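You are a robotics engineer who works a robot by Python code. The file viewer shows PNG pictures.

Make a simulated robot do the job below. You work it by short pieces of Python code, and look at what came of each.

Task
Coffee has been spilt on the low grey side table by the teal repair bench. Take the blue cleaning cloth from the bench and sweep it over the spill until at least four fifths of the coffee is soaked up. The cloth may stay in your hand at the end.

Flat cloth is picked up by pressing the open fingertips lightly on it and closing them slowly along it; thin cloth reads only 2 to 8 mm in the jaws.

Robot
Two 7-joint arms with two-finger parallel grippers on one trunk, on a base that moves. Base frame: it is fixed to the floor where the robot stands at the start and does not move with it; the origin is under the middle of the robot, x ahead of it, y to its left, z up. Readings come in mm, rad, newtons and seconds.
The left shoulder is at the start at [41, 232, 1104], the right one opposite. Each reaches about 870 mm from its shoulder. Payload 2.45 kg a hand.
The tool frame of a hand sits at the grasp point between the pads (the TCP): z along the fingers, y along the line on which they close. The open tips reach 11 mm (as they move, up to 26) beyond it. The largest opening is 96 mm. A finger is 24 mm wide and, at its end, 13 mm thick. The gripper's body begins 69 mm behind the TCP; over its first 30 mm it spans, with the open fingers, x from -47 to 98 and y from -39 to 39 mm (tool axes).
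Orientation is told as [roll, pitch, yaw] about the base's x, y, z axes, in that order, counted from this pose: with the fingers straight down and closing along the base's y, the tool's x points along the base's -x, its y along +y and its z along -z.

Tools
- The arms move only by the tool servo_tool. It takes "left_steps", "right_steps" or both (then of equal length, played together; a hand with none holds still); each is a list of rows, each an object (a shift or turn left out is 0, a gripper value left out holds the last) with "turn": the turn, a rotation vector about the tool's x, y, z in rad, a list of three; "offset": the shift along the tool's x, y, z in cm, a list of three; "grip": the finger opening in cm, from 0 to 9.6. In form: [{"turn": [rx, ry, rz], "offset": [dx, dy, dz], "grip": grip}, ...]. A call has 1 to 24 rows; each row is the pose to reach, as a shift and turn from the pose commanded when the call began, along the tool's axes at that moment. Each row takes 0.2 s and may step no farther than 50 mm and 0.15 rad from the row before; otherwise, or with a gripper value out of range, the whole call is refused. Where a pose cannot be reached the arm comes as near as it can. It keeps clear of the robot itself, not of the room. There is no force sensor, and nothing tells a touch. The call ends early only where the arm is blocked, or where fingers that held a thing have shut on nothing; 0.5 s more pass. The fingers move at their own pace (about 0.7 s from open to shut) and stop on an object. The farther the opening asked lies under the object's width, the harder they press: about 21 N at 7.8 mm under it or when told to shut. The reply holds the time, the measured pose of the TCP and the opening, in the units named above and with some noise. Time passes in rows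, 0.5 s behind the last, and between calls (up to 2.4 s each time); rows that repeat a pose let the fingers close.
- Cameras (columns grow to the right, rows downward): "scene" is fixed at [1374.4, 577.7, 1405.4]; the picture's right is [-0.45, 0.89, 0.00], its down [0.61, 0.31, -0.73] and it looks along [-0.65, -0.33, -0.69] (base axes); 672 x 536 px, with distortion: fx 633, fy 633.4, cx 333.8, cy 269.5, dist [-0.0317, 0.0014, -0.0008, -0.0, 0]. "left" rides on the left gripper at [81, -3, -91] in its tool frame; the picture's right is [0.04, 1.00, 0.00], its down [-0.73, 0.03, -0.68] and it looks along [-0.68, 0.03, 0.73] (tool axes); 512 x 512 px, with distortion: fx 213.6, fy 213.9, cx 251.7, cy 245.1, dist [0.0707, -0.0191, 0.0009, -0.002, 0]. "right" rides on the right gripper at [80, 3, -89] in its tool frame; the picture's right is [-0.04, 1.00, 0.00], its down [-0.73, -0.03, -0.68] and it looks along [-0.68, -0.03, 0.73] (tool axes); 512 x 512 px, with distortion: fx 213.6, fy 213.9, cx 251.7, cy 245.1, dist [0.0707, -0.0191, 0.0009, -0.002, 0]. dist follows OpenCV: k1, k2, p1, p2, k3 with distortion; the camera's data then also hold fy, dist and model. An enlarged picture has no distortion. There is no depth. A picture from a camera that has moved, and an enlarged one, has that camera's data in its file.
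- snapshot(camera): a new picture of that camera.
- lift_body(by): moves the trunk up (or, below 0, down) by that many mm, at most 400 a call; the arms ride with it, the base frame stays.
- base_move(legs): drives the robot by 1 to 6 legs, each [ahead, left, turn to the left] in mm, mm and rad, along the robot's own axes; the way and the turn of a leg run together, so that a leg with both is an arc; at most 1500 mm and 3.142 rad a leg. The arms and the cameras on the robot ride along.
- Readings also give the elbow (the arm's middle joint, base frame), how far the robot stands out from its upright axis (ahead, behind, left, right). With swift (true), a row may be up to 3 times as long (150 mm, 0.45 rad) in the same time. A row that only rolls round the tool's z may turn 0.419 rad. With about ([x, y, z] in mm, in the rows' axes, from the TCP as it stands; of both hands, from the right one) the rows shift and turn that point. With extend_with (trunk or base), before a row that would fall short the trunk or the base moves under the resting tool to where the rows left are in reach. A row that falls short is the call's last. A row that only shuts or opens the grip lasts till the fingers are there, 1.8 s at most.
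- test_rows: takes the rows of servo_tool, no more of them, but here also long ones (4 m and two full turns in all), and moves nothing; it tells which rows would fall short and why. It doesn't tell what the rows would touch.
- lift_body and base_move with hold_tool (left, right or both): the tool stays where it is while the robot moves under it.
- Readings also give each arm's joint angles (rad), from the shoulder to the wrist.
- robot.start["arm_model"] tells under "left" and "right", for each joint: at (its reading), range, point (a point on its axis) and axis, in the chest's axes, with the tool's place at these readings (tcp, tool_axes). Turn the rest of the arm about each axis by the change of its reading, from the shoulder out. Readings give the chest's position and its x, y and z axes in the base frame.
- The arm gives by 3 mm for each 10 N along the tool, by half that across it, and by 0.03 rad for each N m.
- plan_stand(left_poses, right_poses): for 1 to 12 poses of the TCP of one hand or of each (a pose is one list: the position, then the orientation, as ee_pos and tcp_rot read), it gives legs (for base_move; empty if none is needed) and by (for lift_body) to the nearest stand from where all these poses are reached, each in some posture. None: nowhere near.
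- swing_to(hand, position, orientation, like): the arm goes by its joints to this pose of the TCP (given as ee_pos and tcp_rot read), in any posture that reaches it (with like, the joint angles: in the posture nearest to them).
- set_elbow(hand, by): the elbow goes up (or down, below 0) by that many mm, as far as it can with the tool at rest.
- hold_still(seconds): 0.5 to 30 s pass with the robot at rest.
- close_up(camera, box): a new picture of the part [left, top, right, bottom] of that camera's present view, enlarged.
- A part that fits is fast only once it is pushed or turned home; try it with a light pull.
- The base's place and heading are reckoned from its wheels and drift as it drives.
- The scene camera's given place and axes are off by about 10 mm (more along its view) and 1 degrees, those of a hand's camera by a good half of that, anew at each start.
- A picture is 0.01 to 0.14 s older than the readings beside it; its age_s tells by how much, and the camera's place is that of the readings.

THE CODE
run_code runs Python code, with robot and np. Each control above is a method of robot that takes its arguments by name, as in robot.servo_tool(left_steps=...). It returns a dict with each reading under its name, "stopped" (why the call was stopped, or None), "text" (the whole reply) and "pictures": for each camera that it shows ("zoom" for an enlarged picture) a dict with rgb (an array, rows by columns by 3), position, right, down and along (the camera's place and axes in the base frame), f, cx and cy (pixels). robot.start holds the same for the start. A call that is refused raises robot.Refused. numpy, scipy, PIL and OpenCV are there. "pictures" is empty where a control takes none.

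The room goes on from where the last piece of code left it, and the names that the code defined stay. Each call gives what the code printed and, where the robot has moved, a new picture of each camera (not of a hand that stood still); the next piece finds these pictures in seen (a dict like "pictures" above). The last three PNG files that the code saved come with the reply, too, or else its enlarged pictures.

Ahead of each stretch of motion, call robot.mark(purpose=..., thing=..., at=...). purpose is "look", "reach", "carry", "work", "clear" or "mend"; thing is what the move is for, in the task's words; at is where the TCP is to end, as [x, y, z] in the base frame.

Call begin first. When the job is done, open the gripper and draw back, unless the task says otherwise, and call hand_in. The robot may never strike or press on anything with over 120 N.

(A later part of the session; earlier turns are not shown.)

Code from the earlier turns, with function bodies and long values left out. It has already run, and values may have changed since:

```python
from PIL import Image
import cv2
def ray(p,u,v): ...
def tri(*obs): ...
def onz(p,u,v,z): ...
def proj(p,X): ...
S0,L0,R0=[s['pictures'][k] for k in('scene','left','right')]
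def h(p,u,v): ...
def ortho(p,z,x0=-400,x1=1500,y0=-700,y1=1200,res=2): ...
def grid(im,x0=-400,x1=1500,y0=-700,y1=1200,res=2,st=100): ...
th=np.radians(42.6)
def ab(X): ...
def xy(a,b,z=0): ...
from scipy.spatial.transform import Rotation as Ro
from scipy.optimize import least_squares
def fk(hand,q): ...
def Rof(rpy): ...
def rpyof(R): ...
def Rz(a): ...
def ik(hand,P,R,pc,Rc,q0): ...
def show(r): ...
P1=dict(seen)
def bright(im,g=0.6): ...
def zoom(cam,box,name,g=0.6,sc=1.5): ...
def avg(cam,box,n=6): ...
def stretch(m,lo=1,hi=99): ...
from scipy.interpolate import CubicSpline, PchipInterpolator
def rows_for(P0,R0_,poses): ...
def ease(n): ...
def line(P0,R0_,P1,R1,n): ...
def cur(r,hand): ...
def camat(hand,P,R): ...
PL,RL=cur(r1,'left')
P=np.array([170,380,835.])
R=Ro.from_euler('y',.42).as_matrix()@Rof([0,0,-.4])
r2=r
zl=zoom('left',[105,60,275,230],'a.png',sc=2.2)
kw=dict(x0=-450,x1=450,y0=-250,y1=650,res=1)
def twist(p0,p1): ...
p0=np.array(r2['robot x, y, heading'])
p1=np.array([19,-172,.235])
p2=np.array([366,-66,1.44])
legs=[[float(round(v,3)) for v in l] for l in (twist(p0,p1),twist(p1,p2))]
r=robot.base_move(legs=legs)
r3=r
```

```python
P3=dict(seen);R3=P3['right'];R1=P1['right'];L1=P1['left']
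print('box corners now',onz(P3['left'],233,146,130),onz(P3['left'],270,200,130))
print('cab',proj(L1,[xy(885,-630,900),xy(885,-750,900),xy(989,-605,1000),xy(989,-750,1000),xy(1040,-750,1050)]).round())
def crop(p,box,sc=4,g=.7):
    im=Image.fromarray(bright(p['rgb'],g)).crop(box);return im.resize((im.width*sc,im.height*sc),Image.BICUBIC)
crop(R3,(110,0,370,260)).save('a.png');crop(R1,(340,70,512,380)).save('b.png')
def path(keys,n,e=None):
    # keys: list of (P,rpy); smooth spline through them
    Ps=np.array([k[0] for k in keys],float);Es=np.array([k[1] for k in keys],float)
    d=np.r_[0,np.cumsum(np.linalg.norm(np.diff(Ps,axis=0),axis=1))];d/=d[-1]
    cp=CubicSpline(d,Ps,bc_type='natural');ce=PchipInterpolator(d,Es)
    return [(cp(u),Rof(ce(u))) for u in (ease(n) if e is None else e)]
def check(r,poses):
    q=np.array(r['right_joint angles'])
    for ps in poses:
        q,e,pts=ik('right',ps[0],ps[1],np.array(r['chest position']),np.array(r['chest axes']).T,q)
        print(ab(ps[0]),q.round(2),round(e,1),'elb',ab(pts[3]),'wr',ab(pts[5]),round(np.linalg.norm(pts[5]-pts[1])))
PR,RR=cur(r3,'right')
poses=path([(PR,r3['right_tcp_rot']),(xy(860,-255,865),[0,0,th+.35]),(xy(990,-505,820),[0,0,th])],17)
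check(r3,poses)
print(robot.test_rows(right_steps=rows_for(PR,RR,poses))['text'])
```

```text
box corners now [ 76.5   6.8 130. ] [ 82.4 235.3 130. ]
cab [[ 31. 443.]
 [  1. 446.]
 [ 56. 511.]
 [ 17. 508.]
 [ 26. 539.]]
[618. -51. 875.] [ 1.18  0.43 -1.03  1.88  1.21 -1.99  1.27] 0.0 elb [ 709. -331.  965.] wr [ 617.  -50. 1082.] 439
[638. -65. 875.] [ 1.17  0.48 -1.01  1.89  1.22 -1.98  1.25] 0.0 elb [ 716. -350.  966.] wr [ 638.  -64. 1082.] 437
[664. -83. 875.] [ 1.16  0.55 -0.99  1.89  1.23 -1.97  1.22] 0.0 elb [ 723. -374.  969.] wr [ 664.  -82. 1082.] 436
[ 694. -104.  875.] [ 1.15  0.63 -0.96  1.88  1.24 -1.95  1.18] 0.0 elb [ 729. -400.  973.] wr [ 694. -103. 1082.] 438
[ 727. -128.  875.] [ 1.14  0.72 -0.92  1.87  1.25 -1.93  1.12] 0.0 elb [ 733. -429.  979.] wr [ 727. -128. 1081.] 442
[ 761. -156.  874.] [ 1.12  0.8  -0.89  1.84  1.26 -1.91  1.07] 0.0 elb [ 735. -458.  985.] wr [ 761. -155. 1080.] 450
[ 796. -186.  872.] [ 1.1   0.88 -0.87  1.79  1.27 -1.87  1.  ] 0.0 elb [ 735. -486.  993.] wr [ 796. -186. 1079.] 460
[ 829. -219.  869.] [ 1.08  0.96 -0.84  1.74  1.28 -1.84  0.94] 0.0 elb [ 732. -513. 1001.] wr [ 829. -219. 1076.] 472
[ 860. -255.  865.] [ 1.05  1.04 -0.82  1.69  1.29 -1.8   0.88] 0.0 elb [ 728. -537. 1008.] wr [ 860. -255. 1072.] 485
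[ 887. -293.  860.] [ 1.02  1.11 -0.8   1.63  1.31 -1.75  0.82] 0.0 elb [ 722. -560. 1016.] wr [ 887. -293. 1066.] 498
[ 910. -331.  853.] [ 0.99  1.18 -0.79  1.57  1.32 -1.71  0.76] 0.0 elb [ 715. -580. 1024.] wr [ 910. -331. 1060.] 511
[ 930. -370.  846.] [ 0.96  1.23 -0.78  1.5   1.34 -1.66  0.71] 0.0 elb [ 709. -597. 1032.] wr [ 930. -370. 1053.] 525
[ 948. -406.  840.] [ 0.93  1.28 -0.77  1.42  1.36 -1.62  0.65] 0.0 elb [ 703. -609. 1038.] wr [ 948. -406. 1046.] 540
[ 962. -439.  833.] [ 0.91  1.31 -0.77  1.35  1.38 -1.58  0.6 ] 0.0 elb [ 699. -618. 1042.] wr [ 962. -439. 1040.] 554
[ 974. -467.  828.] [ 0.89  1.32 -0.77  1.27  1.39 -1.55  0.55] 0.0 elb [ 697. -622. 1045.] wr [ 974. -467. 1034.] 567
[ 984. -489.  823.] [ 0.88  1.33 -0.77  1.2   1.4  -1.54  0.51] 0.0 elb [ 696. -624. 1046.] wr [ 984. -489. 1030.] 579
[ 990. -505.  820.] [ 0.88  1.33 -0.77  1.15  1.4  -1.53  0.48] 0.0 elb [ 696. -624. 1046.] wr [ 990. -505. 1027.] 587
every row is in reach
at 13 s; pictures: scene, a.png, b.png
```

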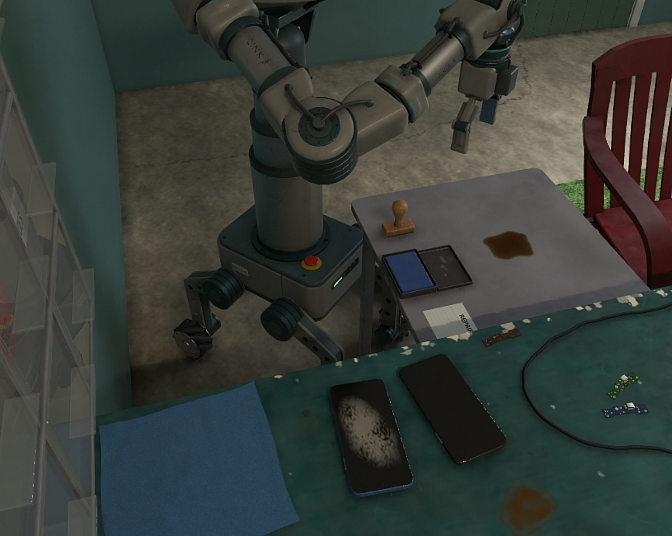

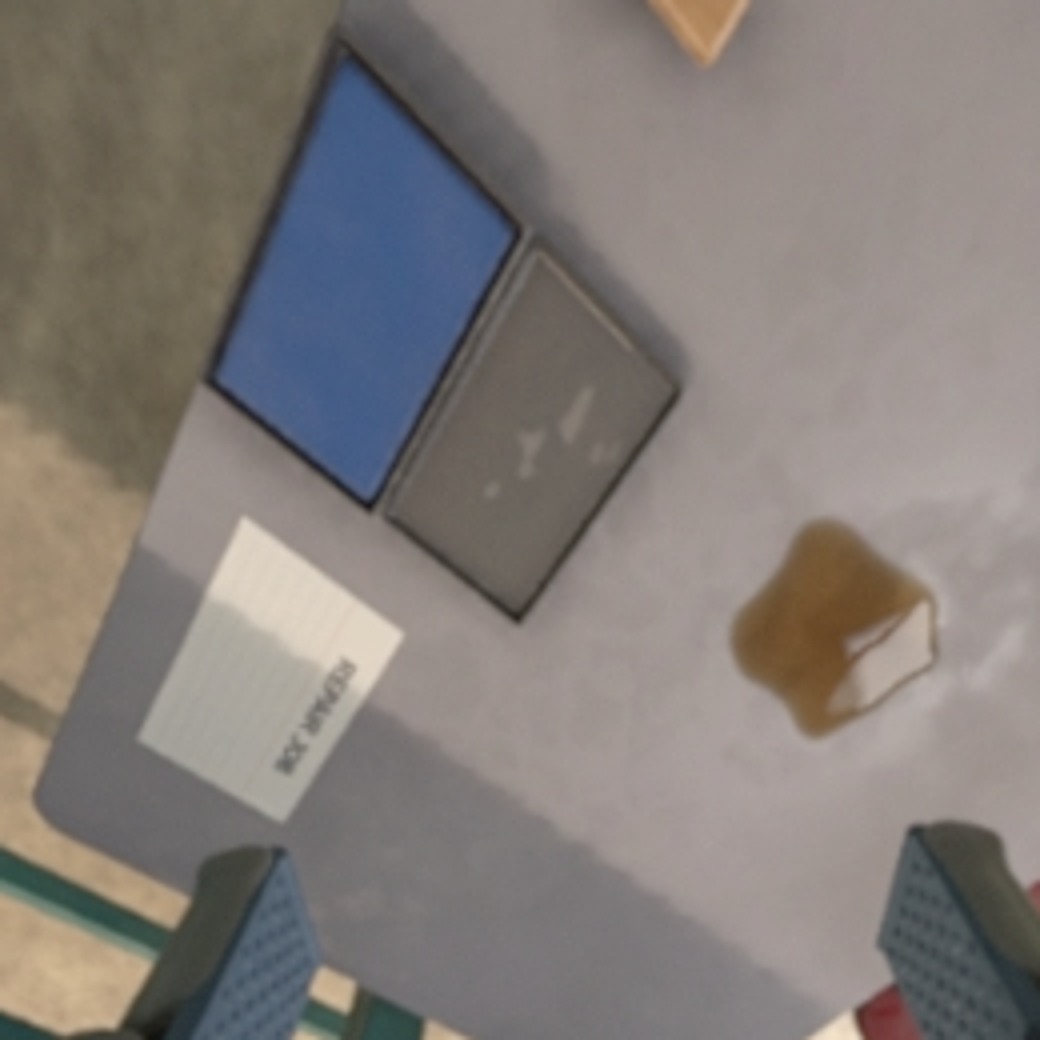

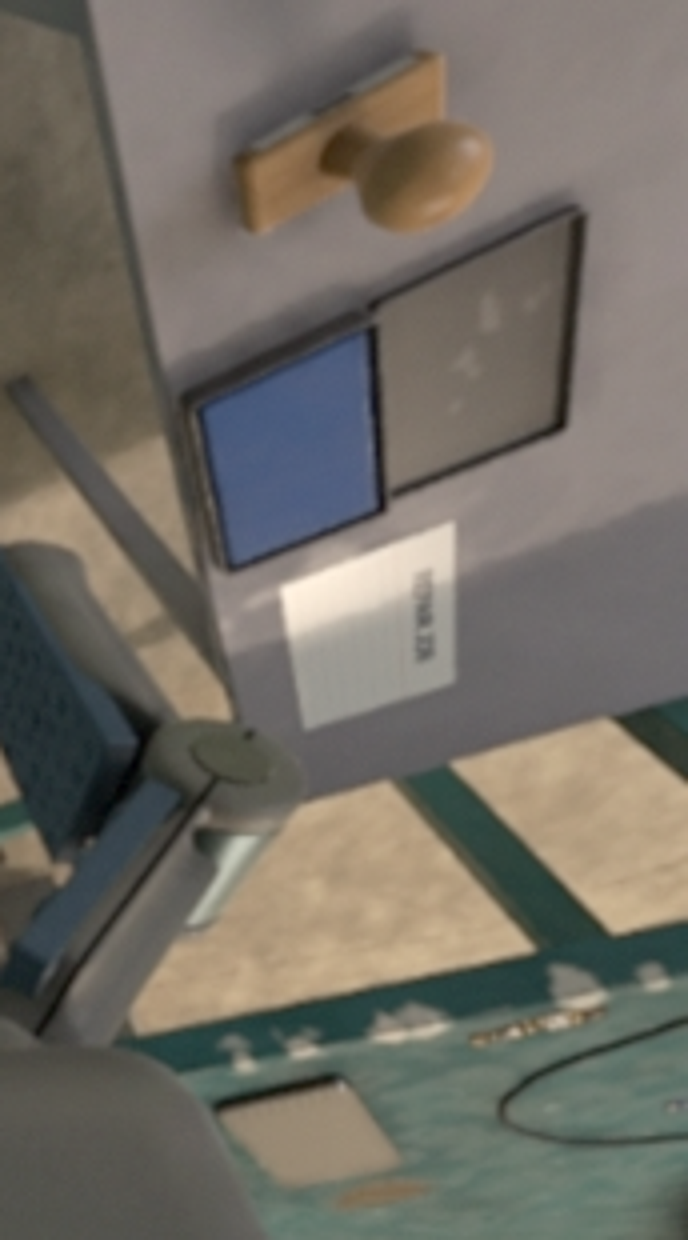

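```python
def c4(p,box,u,v,sc=4): return (p,box[0]+(u+.5)/sc-.5,box[1]+(v+.5)/sc-.5)
for n,(u3,u1) in dict(card2=((244,516),(279,586)),card=((405,634),(456,520)),card3=((137,739),(304,730)),card4=((283,822),(456,682))).items():
    print(n,onz(*c4(R3,(110,0),*u3),572),onz(*c4(R1,(340,70),*u1),572),tri(c4(R3,(110,0),*u3),c4(R1,(340,70),*u1)))
Z3a=zoom('right',[0,200,140,340],'a.png',sc=2)
Z3b=robot.close_up(camera='right',box=[130,0,360,230])['pictures']['zoom']
dr=onz(*c4(R3,(110,0),405,634),572)-np.array([566,430,572]);print(dr)
if np.linalg.norm(dr)<30:
    r=robot.servo_tool(right_steps=rows_for(PR,RR,poses));r4=r;show(r)
```

```text
card2 [608.3 382.4 572. ] [625.4 367.5 572. ] (array([625.4, 385.4, 552.7]), [9.3, 9.3])
card [556.5 436.1 572. ] [574.3 424.7 572. ] (array([569.4, 439.3, 559.1]), [9.7, 9.7])
card3 [698.8 468.7 572. ] [719.3 454.8 572. ] (array([724.4, 478.9, 549. ]), [10.2, 10.2])
card4 [646.6 522.3 572. ] [667.9 511.  572. ] (array([666.9, 532.5, 554.1]), [10.9, 10.9])
[-9.5  6.1  0. ]
stopped None
time 18.0
right_ee_pos [1072.2, 298.1, 819.0]
right_tcp_rot [0.0, 0.005, 0.745]
right_width 95.8
right_joint angles [1.126, 1.372, -1.112, 1.152, 1.511, -1.457, 0.483]
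right_elbow [937.7, 12.3, 1065.2]
left_ee_pos [7.9, 193.5, 837.7]
robot x, y, heading [362.5, -63.0, 1.472]
chest position [367.9, -37.7, 1103.7]
trunk travel left (down, up) [-272.0, 294.0]
ab tcp [ 991. -506.  819.] elbow [ 699. -626. 1065.] base [ 224. -292.    0.]
at 18 s; pictures: scene, right, a.png
```

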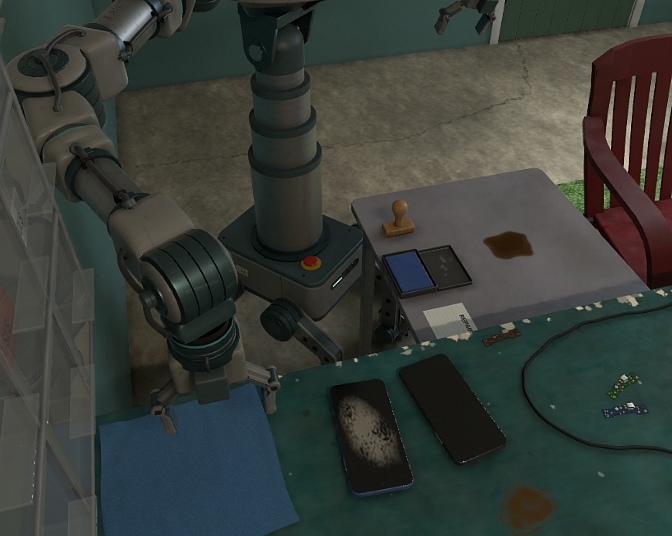

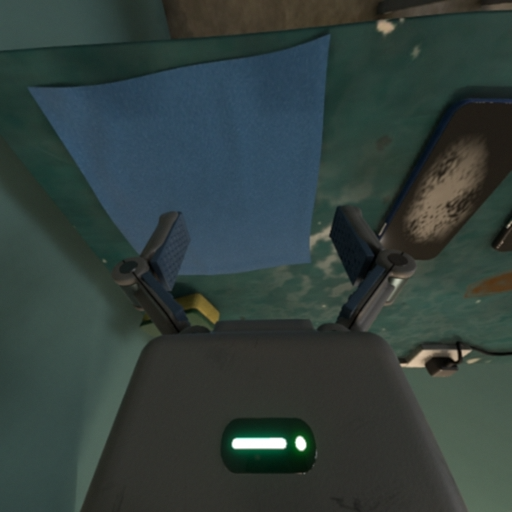

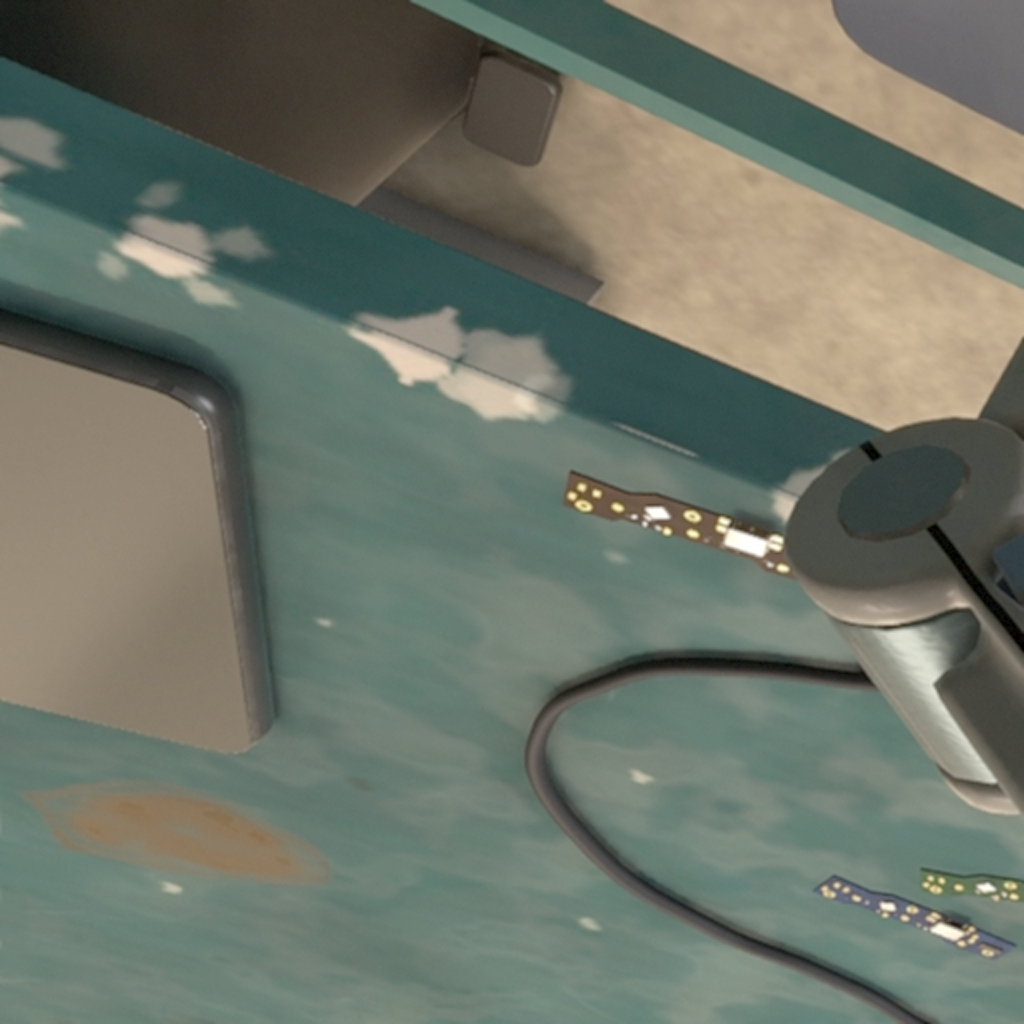

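```python
P4=dict(seen);R4=P4['right'];S4=P4['scene']
Z4a=zoom('right',[270,0,512,310],'a.png',sc=2)
Z4s=zoom('scene',[90,330,350,536],'b.png',sc=2)
Z4t=zoom('scene',[380,300,672,536],'c.png',sc=2)
```

```text
at 18 s; pictures: a.png, b.png, c.png
```

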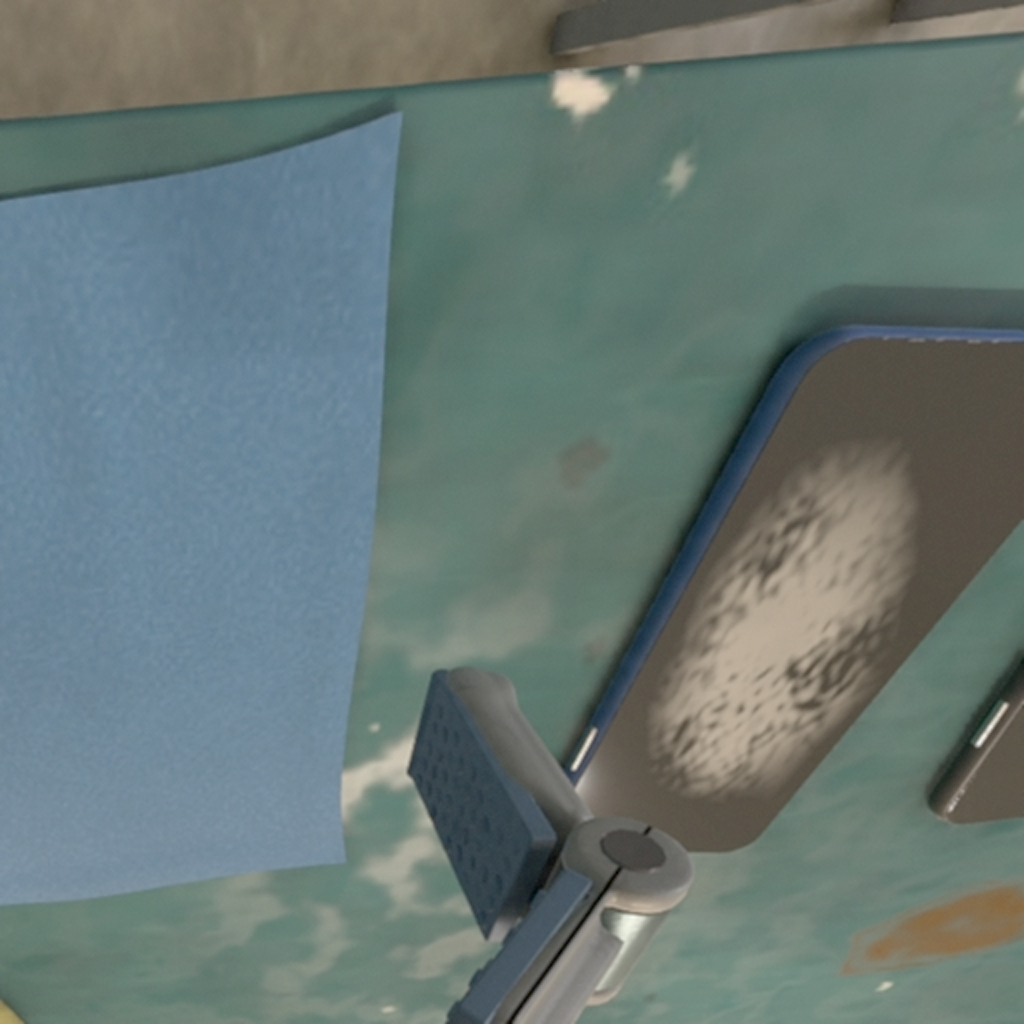

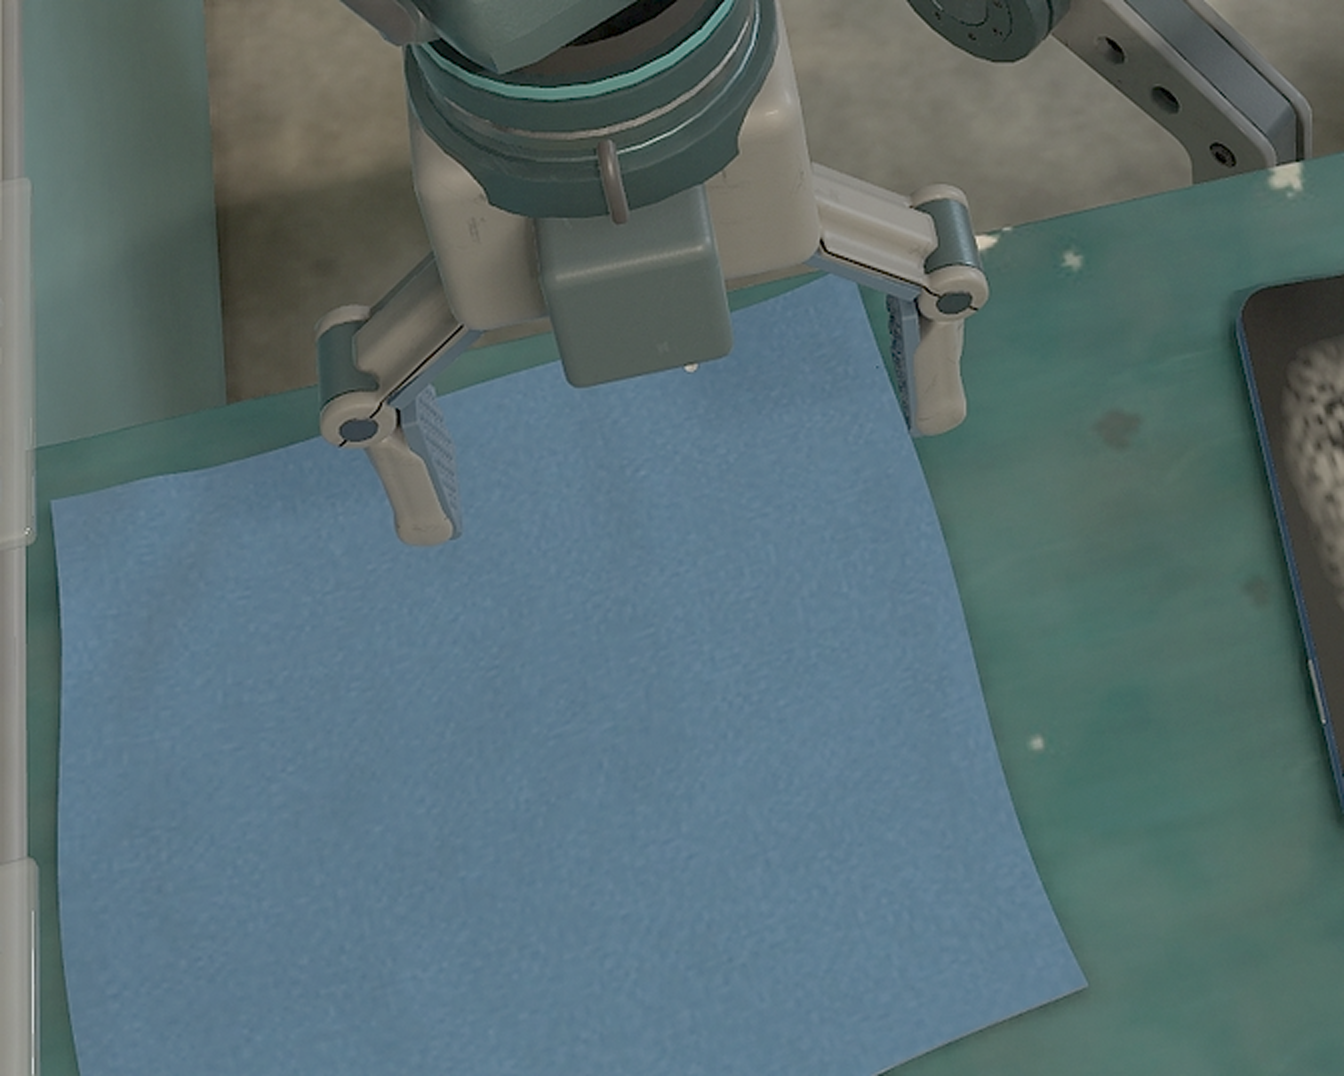

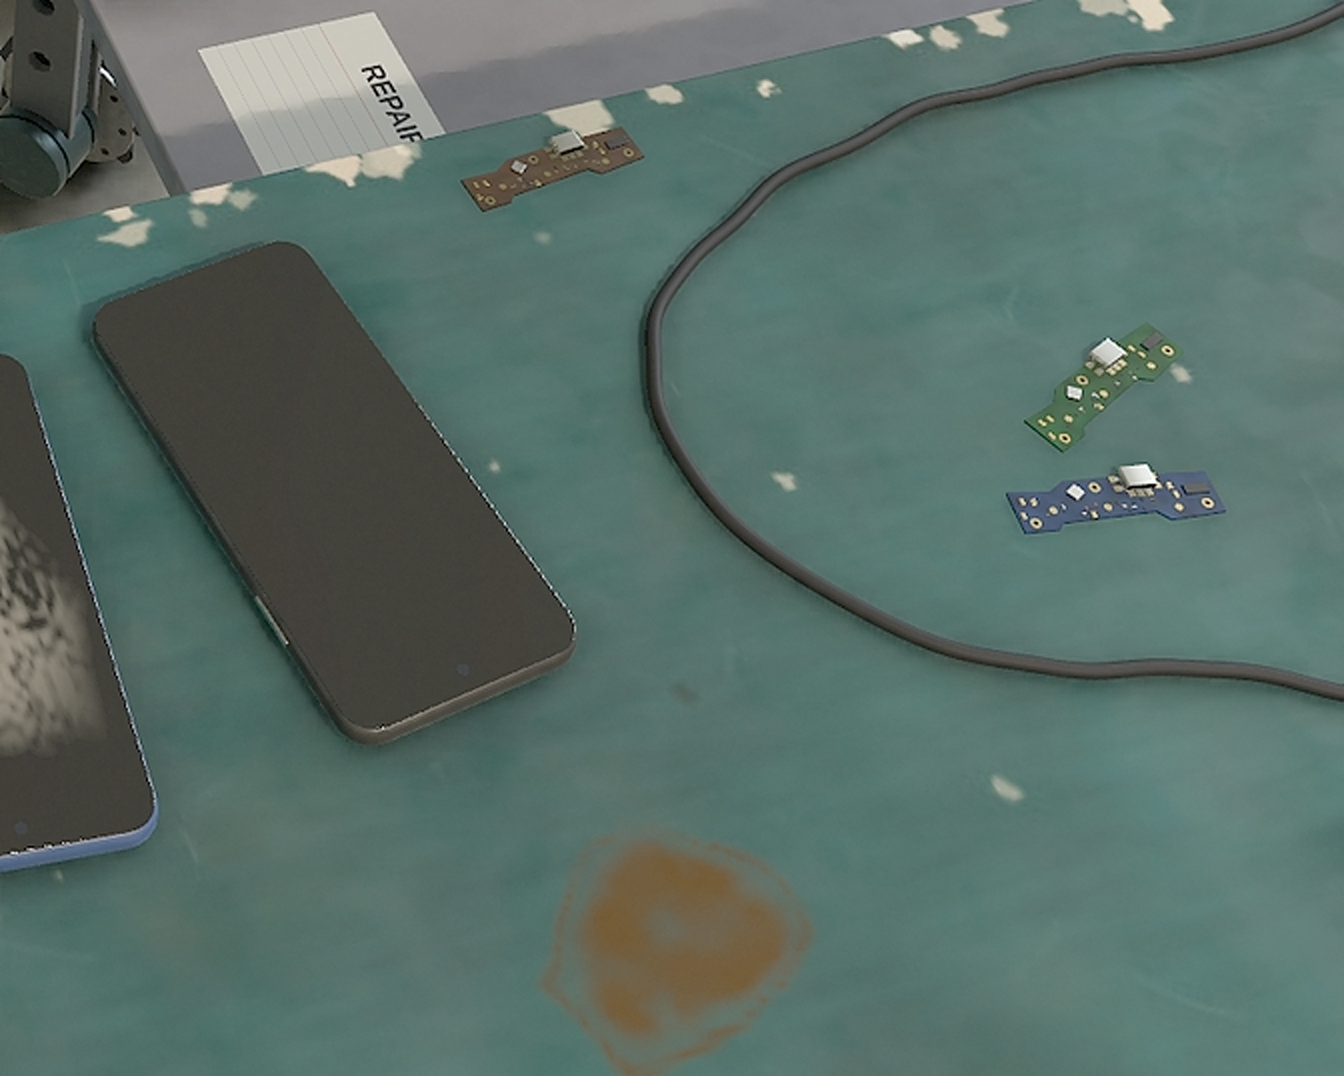

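```python
Z4b=zoom('right',[100,120,430,450],'a.png',sc=2)
Z4c=zoom('right',[392,200,512,320],'b.png',sc=2)
Z4d=zoom('right',[0,20,160,180],'c.png',sc=2)
```

```text
at 18 s; pictures: a.png, b.png, c.png
```

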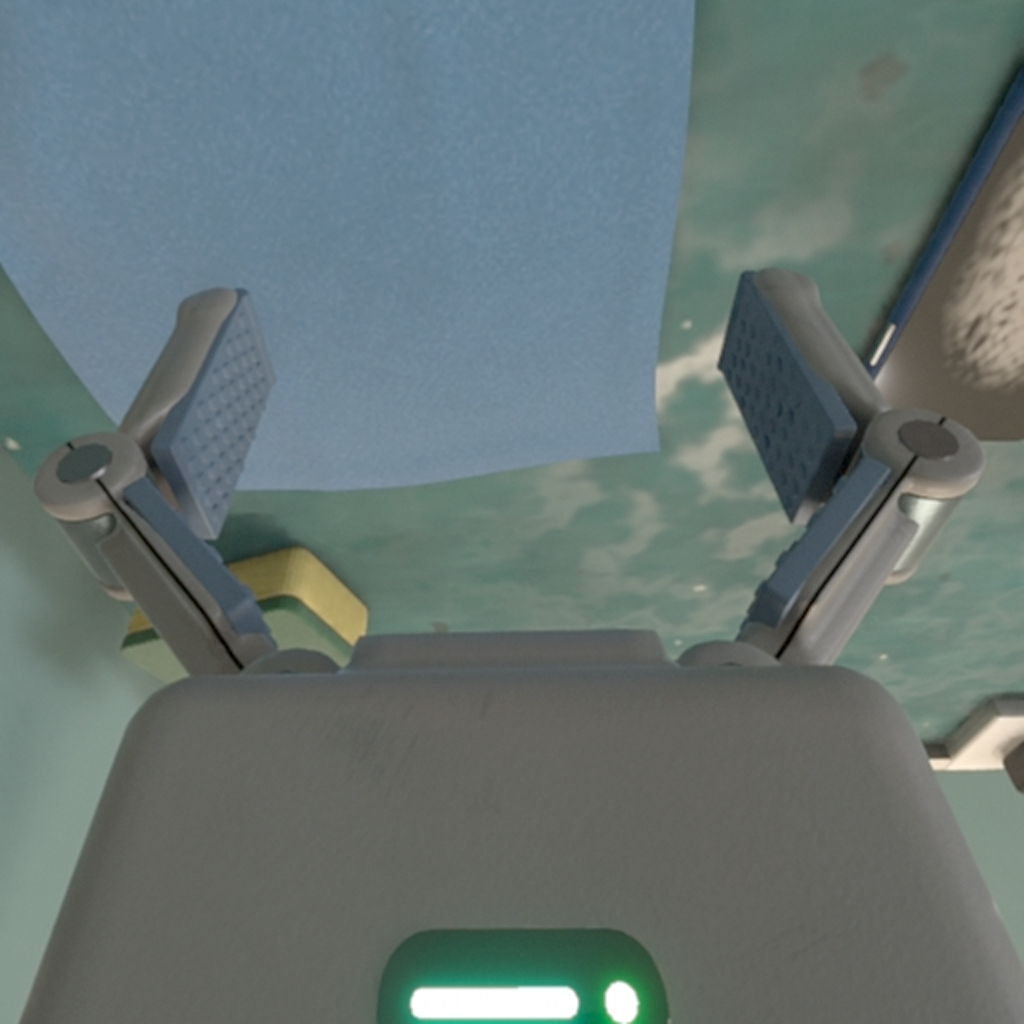

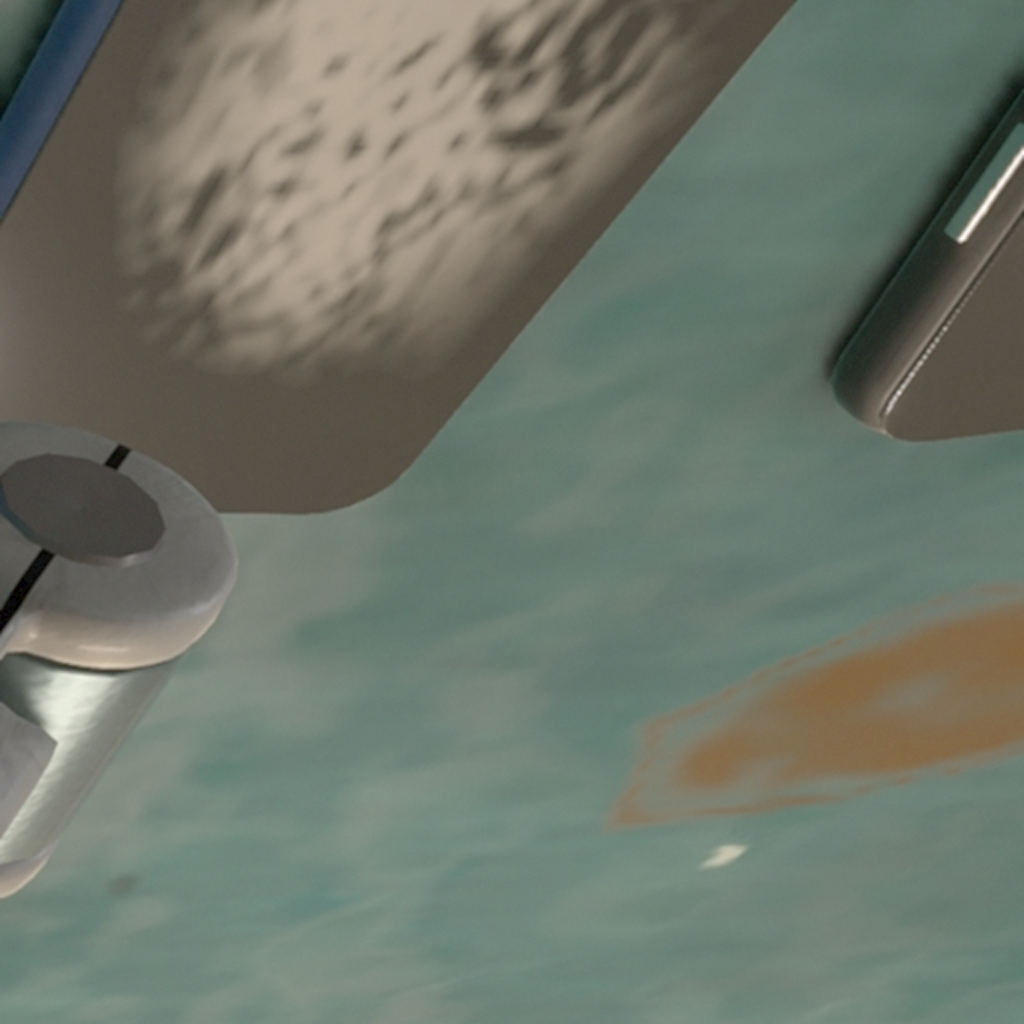

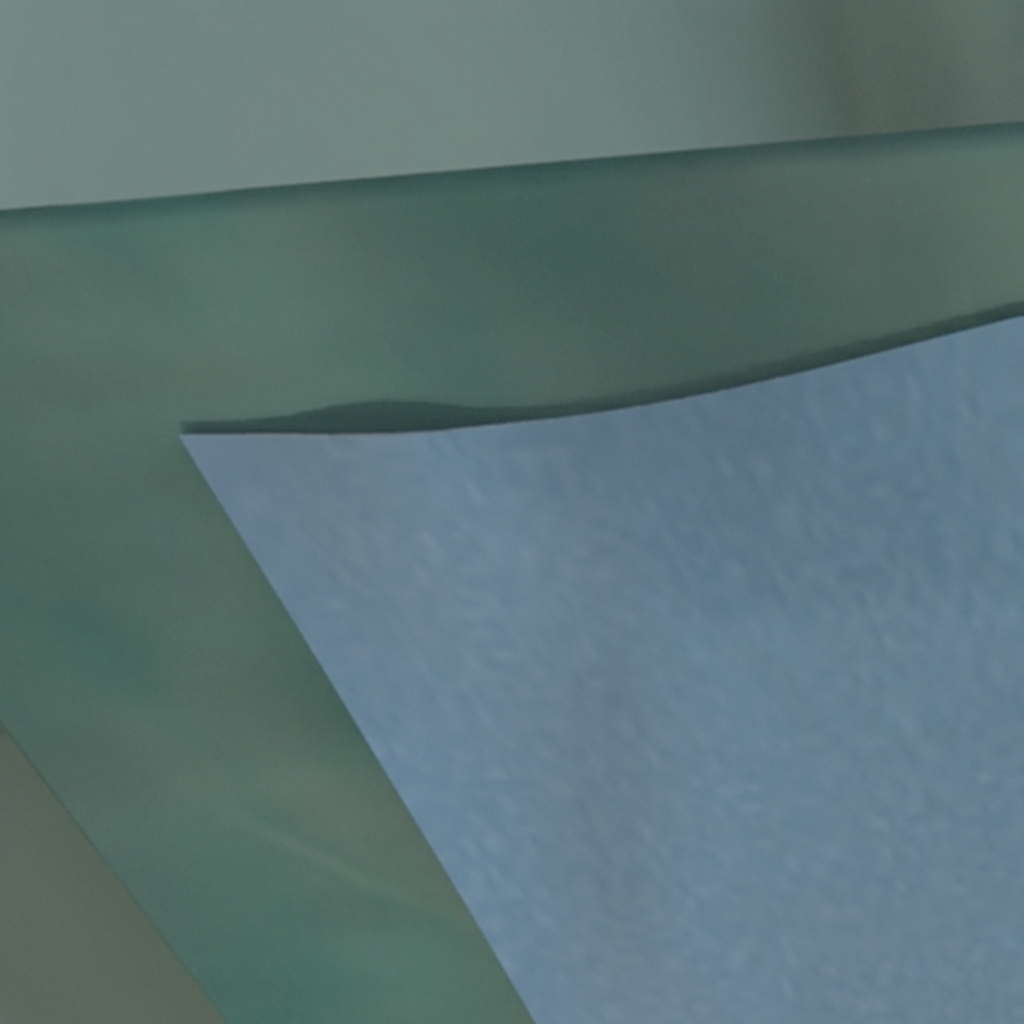

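```python
T3=cur(r3,'right');T4=cur(r4,'right')
def o(p,u,v,T=None,sg=1): return (h(p,u,v),T,sg)
def oc(ob,T=None,sg=1): return (ob,T,sg)
pts={
 'star':('b',[o(Z4a,680,172,T4),o(Z4s,1072,260)]),
 'dark':('b',[o(Z4a,582,462,T4,2),o(Z4s,1117,429,None,2)]),
 'dot':('b',[o(Z4a,375,727,T4),o(Z4s,1036,743)]),
 'rust':('b',[o(Z4c,612,826,T4,2),o(Z4t,541,982,None,2),o(Z3a,23,795,T3,2)]),
 'far':('b',[o(Z4c,724,855,T4),o(Z3a,171,887,T3)]),
 'd1':('b',[o(Z3a,323,622,T3),o(Z4t,494,466)]),
 'd2':('b',[o(Z3a,640,776,T3),o(Z4t,785,481)]),
 'd3':('b',[o(Z3a,589,924,T3),o(Z4t,1006,788)]),
 'd4':('b',[o(Z3a,616,557,T3),o(Z4t,543,237)]),
 'c2':('c',[o(Z4a,345,863,T4),o(Z4s,1087,986)]),
 'c3':('c',[o(Z4d,180,435,T4),o(Z4s,51,501)]),
 'c1':('c',[o(Z4a,402,111,T4),o(S0,509,763,None,2)]),
 'card2':('t',[oc(c4(R3,(110,0),244,516),T3,2),o(Z4t,199,49)]),
 'card':('t',[oc(c4(R3,(110,0),405,634),T3,2),o(Z4t,374,12)]),
}
# gripper points: (kind,sx,sy,obs,toolpose)
gp=[('k',1,-1,o(Z4b,84,463,T4,3),T4),('k',1,1,o(Z4b,928,439,T4,3),T4),('k',-1,-1,o(Z4s,358,429),T4),('k',-1,1,o(Z4s,954,302),T4),
    ('p',1,-1,o(Z4b,246,290,T4,6),T4),('p',-1,-1,o(Z4b,276,380,T4,6),T4),('p',1,1,o(Z4b,742,271,T4,6),T4),('p',-1,1,o(Z4b,718,366,T4,6),T4),
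    ('p',-1,-1,o(Z4s,461,536,None,2),T4),('p',-1,1,o(Z4s,912,435,None,2),T4)]
def cray(ob,T,x):
    O,d=ray(*ob)
    if T is None: return O+x[0:3],Ro.from_rotvec(x[3:6]).apply(d)
    return O+T[1]@x[6:9],Ro.from_rotvec(T[1]@x[9:12]).apply(d)
def solve(pts,gp):
    names=list(pts)
    def res(x):
        out=[x[0:3]/20,x[3:6]/np.array([.018,.018,.04]),x[6:9]/5,x[9:12]/.01,[(x[14]-2)/1.5,(x[18]-11)/1.5,(x[19]-11)/.7]]
        zz={'b':x[12],'t':x[13],'c':x[12]+x[14]}
        for i,n in enumerate(names):
            X=np.r_[x[20+2*i:22+2*i],zz[pts[n][0]]]
            for ob,T,sg in pts[n][1]:
                O,d=cray(ob,T,x);v=X-O;out.append(np.cross(v/np.linalg.norm(v),d)/((.0006 if T is None else .002)*sg))
        for k,sx,sy,(ob,T,sg),TT in gp:
            X=TT[0]+TT[1]@(np.array([sx*x[15],sy*x[16],x[17]]) if k=='k' else np.array([sx*x[18],sy*47.9,x[19]]))
            O,d=cray(ob,T,x);v=X-O;out.append(np.cross(v/np.linalg.norm(v),d)/((.0006 if T is None else .001)*sg))
        return np.concatenate(out)
    x0=np.r_[np.zeros(12),733,572,2,14,58,-30,11,11,np.concatenate([onz(*pts[n][1][0][0],572 if pts[n][0]=='t' else 733)[:2] for n in names])]
    f=least_squares(res,x0,x_scale='jac');sd=np.sqrt(np.diag(np.linalg.inv(f.jac.T@f.jac)))
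    np.set_printoptions(suppress=True,linewidth=160)
    print('cost',f.cost);print(f.x[:20].round(3));print(sd[:20].round(3))
    for i,n in enumerate(names): print(n,ab(f.x[20+2*i:22+2*i]))
    return f.x
X=solve(pts,gp)
crop(P3['scene'],(435,80,525,165),10).save('a.png')
Image.fromarray(cv2.resize(bright(Z3b['rgb']),None,fx=2,fy=2,interpolation=cv2.INTER_CUBIC)).save('b.png')
Z4u=zoom('scene',[370,190,560,340],'c.png',sc=2)
```

```text
cost 50.82358751399181
[ -8.399  26.183   3.676  -0.011  -0.001   0.02    5.38   -2.893 -13.256   0.006   0.008   0.004 738.486 579.585   1.699  12.829  61.174 -34.51   11.922
  11.266]
[3.14  3.08  4.198 0.005 0.006 0.003 0.612 0.553 1.063 0.002 0.003 0.003 1.192 3.053 0.615 0.876 0.446 1.239 0.459 0.693]
star [ 914. -406.    0.]
dark [ 967. -406.    0.]
dot [1043. -442.    0.]
rust [1157. -235.    0.]
far [1191. -198.    0.]
d1 [1014. -181.    0.]
d2 [1039. -105.    0.]
d3 [1137.  -97.    0.]
d4 [ 941. -132.    0.]
c2 [1102. -444.    0.]
c3 [ 922. -658.    0.]
c1 [ 904. -461.    0.]
card2 [ 706. -140.    0.]
card [705. -64.   0.]
at 18 s; pictures: a.png, b.png, c.png
```

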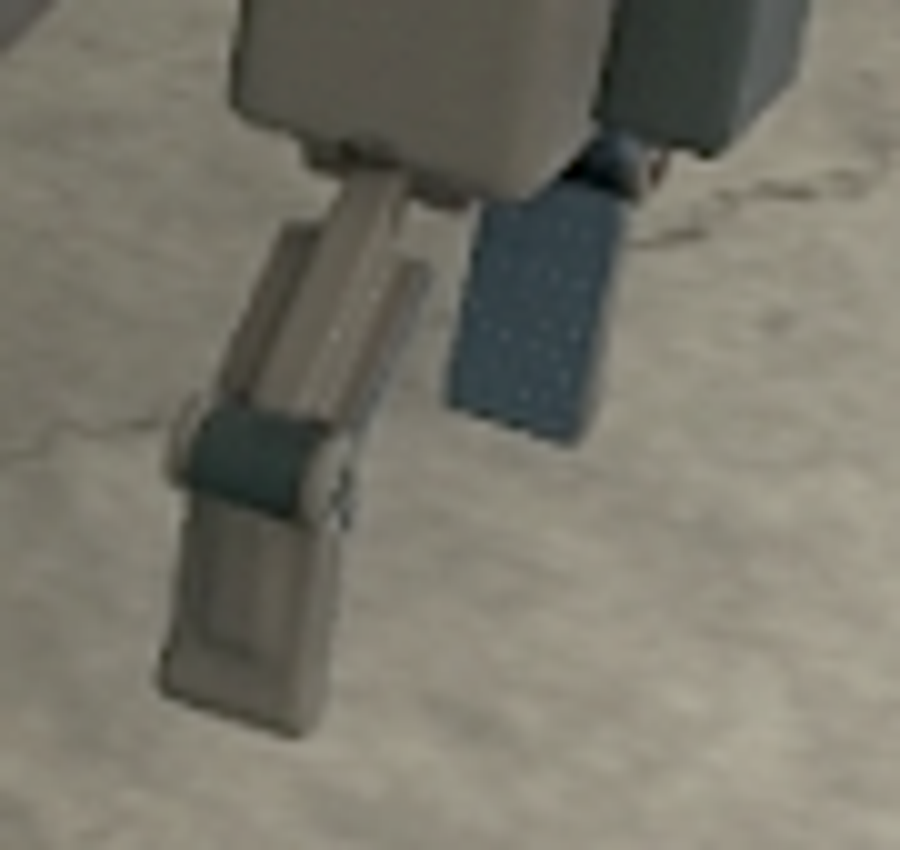

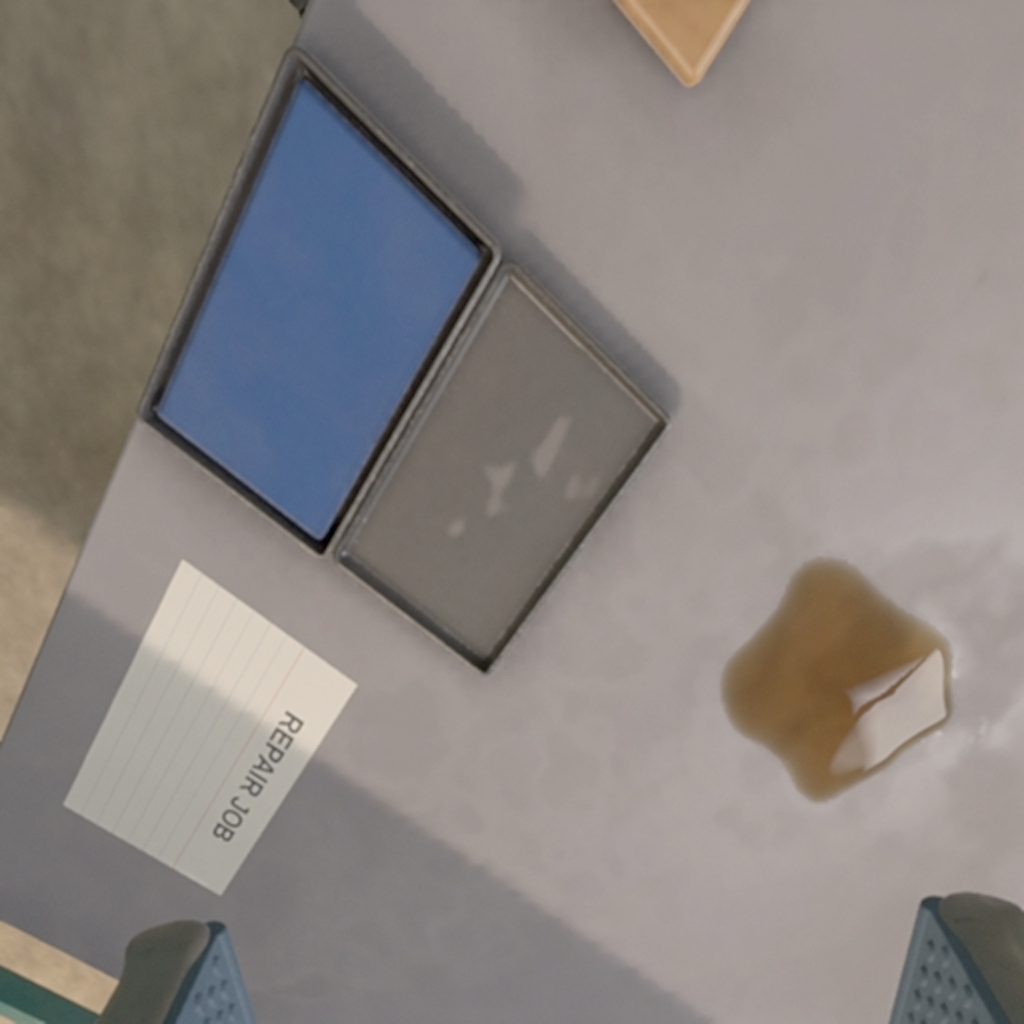

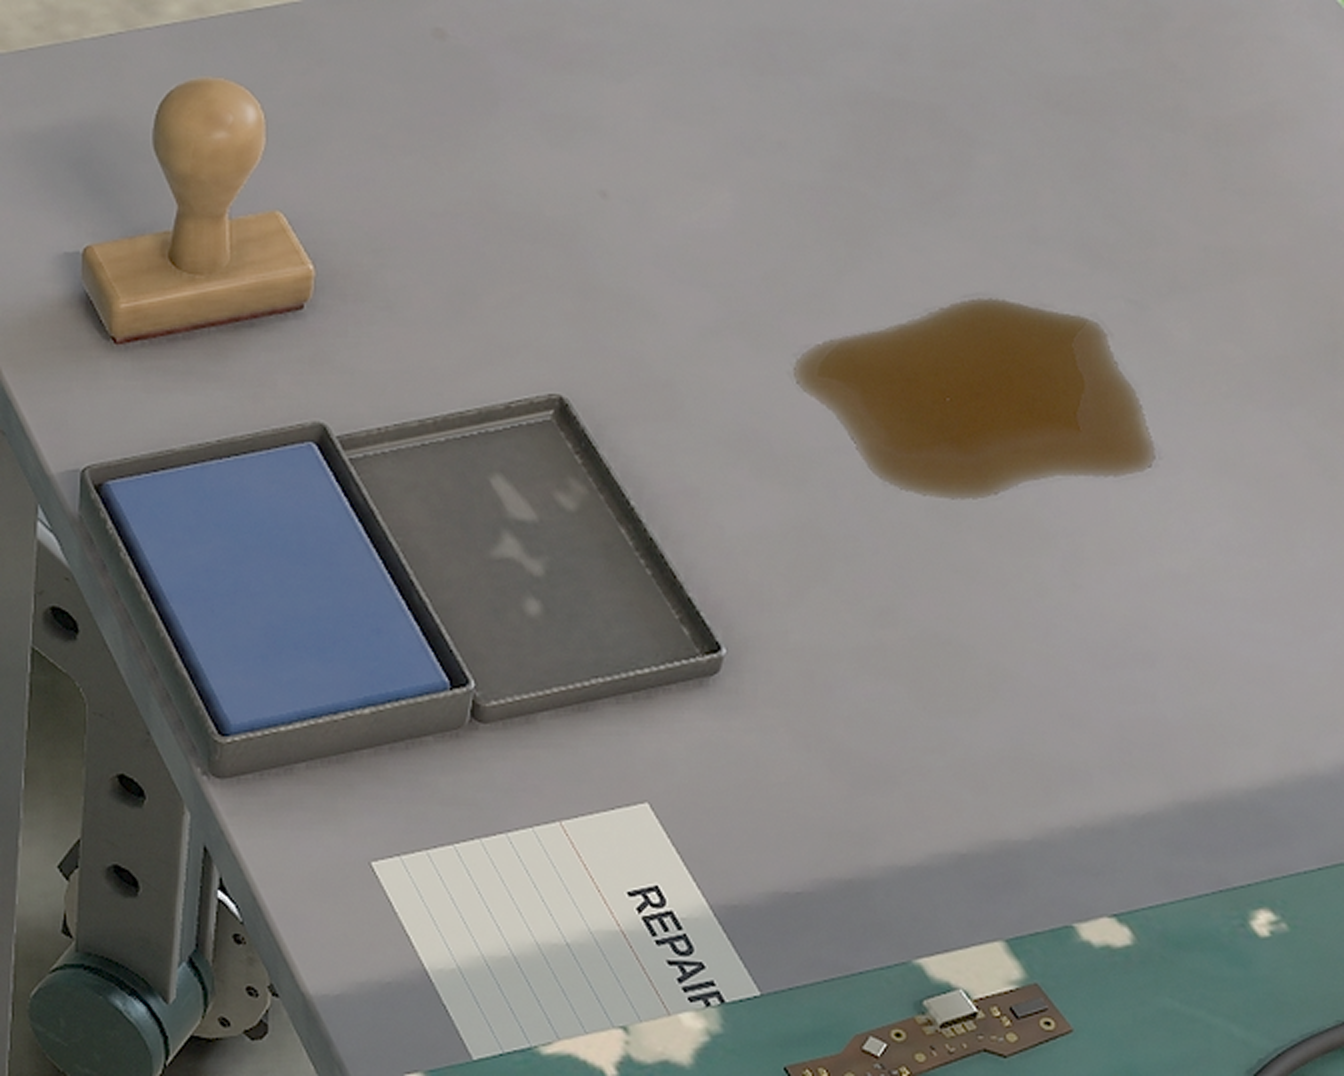

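```python
pts['card2']=('t',[o(Z3b,183,560,T3),o(Z4u,371,862)])
pts['card']=('t',[o(Z3b,357,686,T3),o(Z4u,647,802)])
pts['speck']=('t',[o(Z3b,981,277,T3),o(Z4u,603,194)])
pts['liddot']=('l',[o(Z3b,456,528,T3),o(Z4u,533,606)])
S3=P3['scene']
gp2=gp+[('p',1,1,oc(c4(S3,(435,80),445,405,10),None,2),T3),('p',-1,1,oc(c4(S3,(435,80),578,449,10),None,2),T3),('k',-1,-1,oc(c4(S3,(435,80),340,485,10),None,2),T3)]
def solve(pts,gp,verbose=True):
    names=list(pts);Ts=[]
    for n in names:
        for ob,T,sg in pts[n][1]:
            if T is not None and not any(T is t for t in Ts): Ts.append(T)
    n0=20+2*len(names)
    def adj(T,x):
        i=[T is t for t in Ts].index(True);e=x[n0+6*i:n0+6*i+6];return e[:3],Ro.from_rotvec(e[3:]).as_matrix()
    def cr(ob,T,x):
        O,d=cray(ob,T,x)
        if T is not None:
            t,M=adj(T,x);O=T[0]+t+M@(O-T[0]);d=M@d
        return O,d
    def res(x,pr=False):
        out=[x[0:3]/20,x[3:6]/np.array([.018,.018,.04]),x[6:9]/6,x[9:12]/.01,[(x[14]-2)/1.5,(x[18]-11)/1.5,(x[19]-11)/.7],x[n0:]/np.tile([.7]*3+[.003]*3,len(Ts))]
        zz={'b':x[12],'t':x[13],'c':x[12]+x[14],'l':x[13]+1.5}
        for i,n in enumerate(names):
            X=np.r_[x[20+2*i:22+2*i],zz[pts[n][0]]]
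            for ob,T,sg in pts[n][1]:
                O,d=cr(ob,T,x);v=X-O;out.append(np.cross(v/np.linalg.norm(v),d)/((.0006 if T is None else .002)*sg))
                if pr and np.linalg.norm(out[-1])>1.5:print(n,T is None,np.linalg.norm(out[-1]).round(1))
        for k,sx,sy,(ob,T,sg),TT in gp:
            t,M=adj(TT,x)
            X=TT[0]+t+M@TT[1]@(np.array([sx*x[15],sy*x[16],x[17]]) if k=='k' else np.array([sx*x[18],sy*47.9,x[19]]))
            O,d=cr(ob,T,x);v=X-O;out.append(np.cross(v/np.linalg.norm(v),d)/((.0006 if T is None else .001)*sg))
            if pr and np.linalg.norm(out[-1])>1.5:print(k,sx,sy,T is None,np.linalg.norm(out[-1]).round(1))
        return np.concatenate(out)
    x0=np.r_[np.zeros(12),733,572,2,14,58,-30,11,11,np.concatenate([onz(*pts[n][1][0][0],572 if pts[n][0] in'tl' else 733)[:2] for n in names]),np.zeros(6*len(Ts))]
    f=least_squares(res,x0,x_scale='jac',loss='soft_l1',f_scale=1.5);sd=np.sqrt(np.diag(np.linalg.inv(f.jac.T@f.jac)))
    print('cost',f.cost);print(f.x[:20].round(3));print(sd[:20].round(3));print(f.x[n0:].round(3));res(f.x,True)
    if verbose:
        for i,n in enumerate(names): print(n,ab(f.x[20+2*i:22+2*i]))
    return f.x
X=solve(pts,gp2)
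_=solve(pts,[g for g in gp2 if not(g[0]=='p' and g[3][1] is not None)],False)
```

```text
cost 25.647526716184295
[ -9.565  22.256   2.824  -0.006  -0.      0.021   5.11   -3.317 -13.1     0.002   0.006   0.003 738.697 580.19    2.007  12.705  60.931 -34.741  11.864
  11.106]
[1.785 3.005 3.253 0.004 0.003 0.002 0.612 0.583 1.043 0.003 0.003 0.003 1.246 1.669 0.64  0.653 0.364 1.082 0.427 0.704]
[-0.136  0.037 -0.069 -0.001  0.001  0.001  0.147 -0.059  0.066  0.    -0.001 -0.002]
rust False 9.5
rust True 2.0
star [ 915. -406.    0.]
dark [ 967. -406.    0.]
dot [1043. -442.    0.]
rust [1154. -234.    0.]
far [1190. -198.    0.]
d1 [1012. -181.    0.]
d2 [1038. -105.    0.]
d3 [1136.  -96.    0.]
d4 [ 940. -132.    0.]
c2 [1101. -443.    0.]
c3 [ 923. -656.    0.]
c1 [ 904. -461.    0.]
card2 [ 706. -140.    0.]
card [705. -64.   0.]
speck [470.  21.   0.]
liddot [632. -66.   0.]
cost 25.231623432206874
[ -9.387  23.273   2.762  -0.007  -0.      0.021   5.366  -3.329 -13.275   0.003   0.006   0.003 738.57  580.165   2.017  12.89   60.973 -34.851  11.853
  11.106]
[1.838 3.296 3.491 0.004 0.003 0.002 0.698 0.596 1.411 0.003 0.003 0.003 1.588 1.75  0.641 0.7   0.366 1.427 0.73  0.704]
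[-0.088  0.038 -0.084 -0.001 -0.     0.001  0.099 -0.061  0.081  0.    -0.    -0.002]
rust False 9.4
rust True 2.0
at 18 s; pictures: none, as the robot has not moved
```

```python
for uv in((290,672),(730,668)):
    O,d=cray(h(Z4b,*uv),T4,X);O=T4[1].T@(O-T4[0]);d=T4[1].T@d;print('pivot',(O+d*(12.7-O[0])/d[0]).round(1))
y0=23.;Lk=((61-y0)**2+225)/30
def tip(w): return 11+np.sqrt(Lk**2-(w/2+13-y0)**2)-np.sqrt(Lk**2-(61-y0)**2)
print([(w,round(tip(w),1)) for w in(96,86,76,66,56,46,36,20,5)])
PR,RR=cur(r4,'right');Rg=Rof([0,0,th])
ztip=738.5
G=xy(1008,-543,ztip+tip(78))
e=np.array([.1,.27,.47,.66,.8,.89,.95,.98,1])
poses=path([(PR,r4['right_tcp_rot']),(xy(1005,-536,783),[0,0,th]),(G,[0,0,th])],0,e)
poses=[(p,R_,7.8) for p,R_ in poses]
print([ab(p[0]).tolist() for p in poses])
robot.mark(purpose='reach',thing='blue cleaning cloth',at=G.round().tolist())
r=robot.servo_tool(right_steps=rows_for(PR,RR,poses));r5=r;show(r);print(G)
```

```text
pivot [ 12.7 -23.8 -67.1]
pivot [ 12.7  24.2 -67.6]
[(96, np.float64(11.0)), (86, np.float64(15.2)), (76, np.float64(18.4)), (66, np.float64(21.0)), (56, np.float64(23.0)), (46, np.float64(24.5)), (36, np.float64(25.4)), (20, np.float64(26.0)), (5, np.float64(25.5))]
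[[994.0, -512.0, 814.0], [998.0, -521.0, 805.0], [1002.0, -530.0, 794.0], [1005.0, -537.0, 781.0], [1007.0, -540.0, 771.0], [1007.0, -541.0, 765.0], [1008.0, -542.0, 760.0], [1008.0, -543.0, 758.0], [1008.0, -543.0, 756.0]]
stopped None
time 19.9
right_ee_pos [1108.2, 282.9, 759.0]
right_tcp_rot [0.007, -0.003, 0.745]
right_width 79.3
right_joint angles [1.025, 1.302, -1.121, 0.932, 1.552, -1.323, 0.319]
right_elbow [927.5, 27.7, 1044.4]
left_ee_pos [8.3, 193.3, 837.7]
robot x, y, heading [362.5, -62.9, 1.472]
chest position [365.8, -38.3, 1103.8]
trunk travel left (down, up) [-272.0, 294.0]
ab tcp [1007. -542.  759.] elbow [ 701. -607. 1044.] base [ 224. -292.    0.]
[1109.52951535  282.59025913  756.34369035]
at 20 s; pictures: scene, right
```

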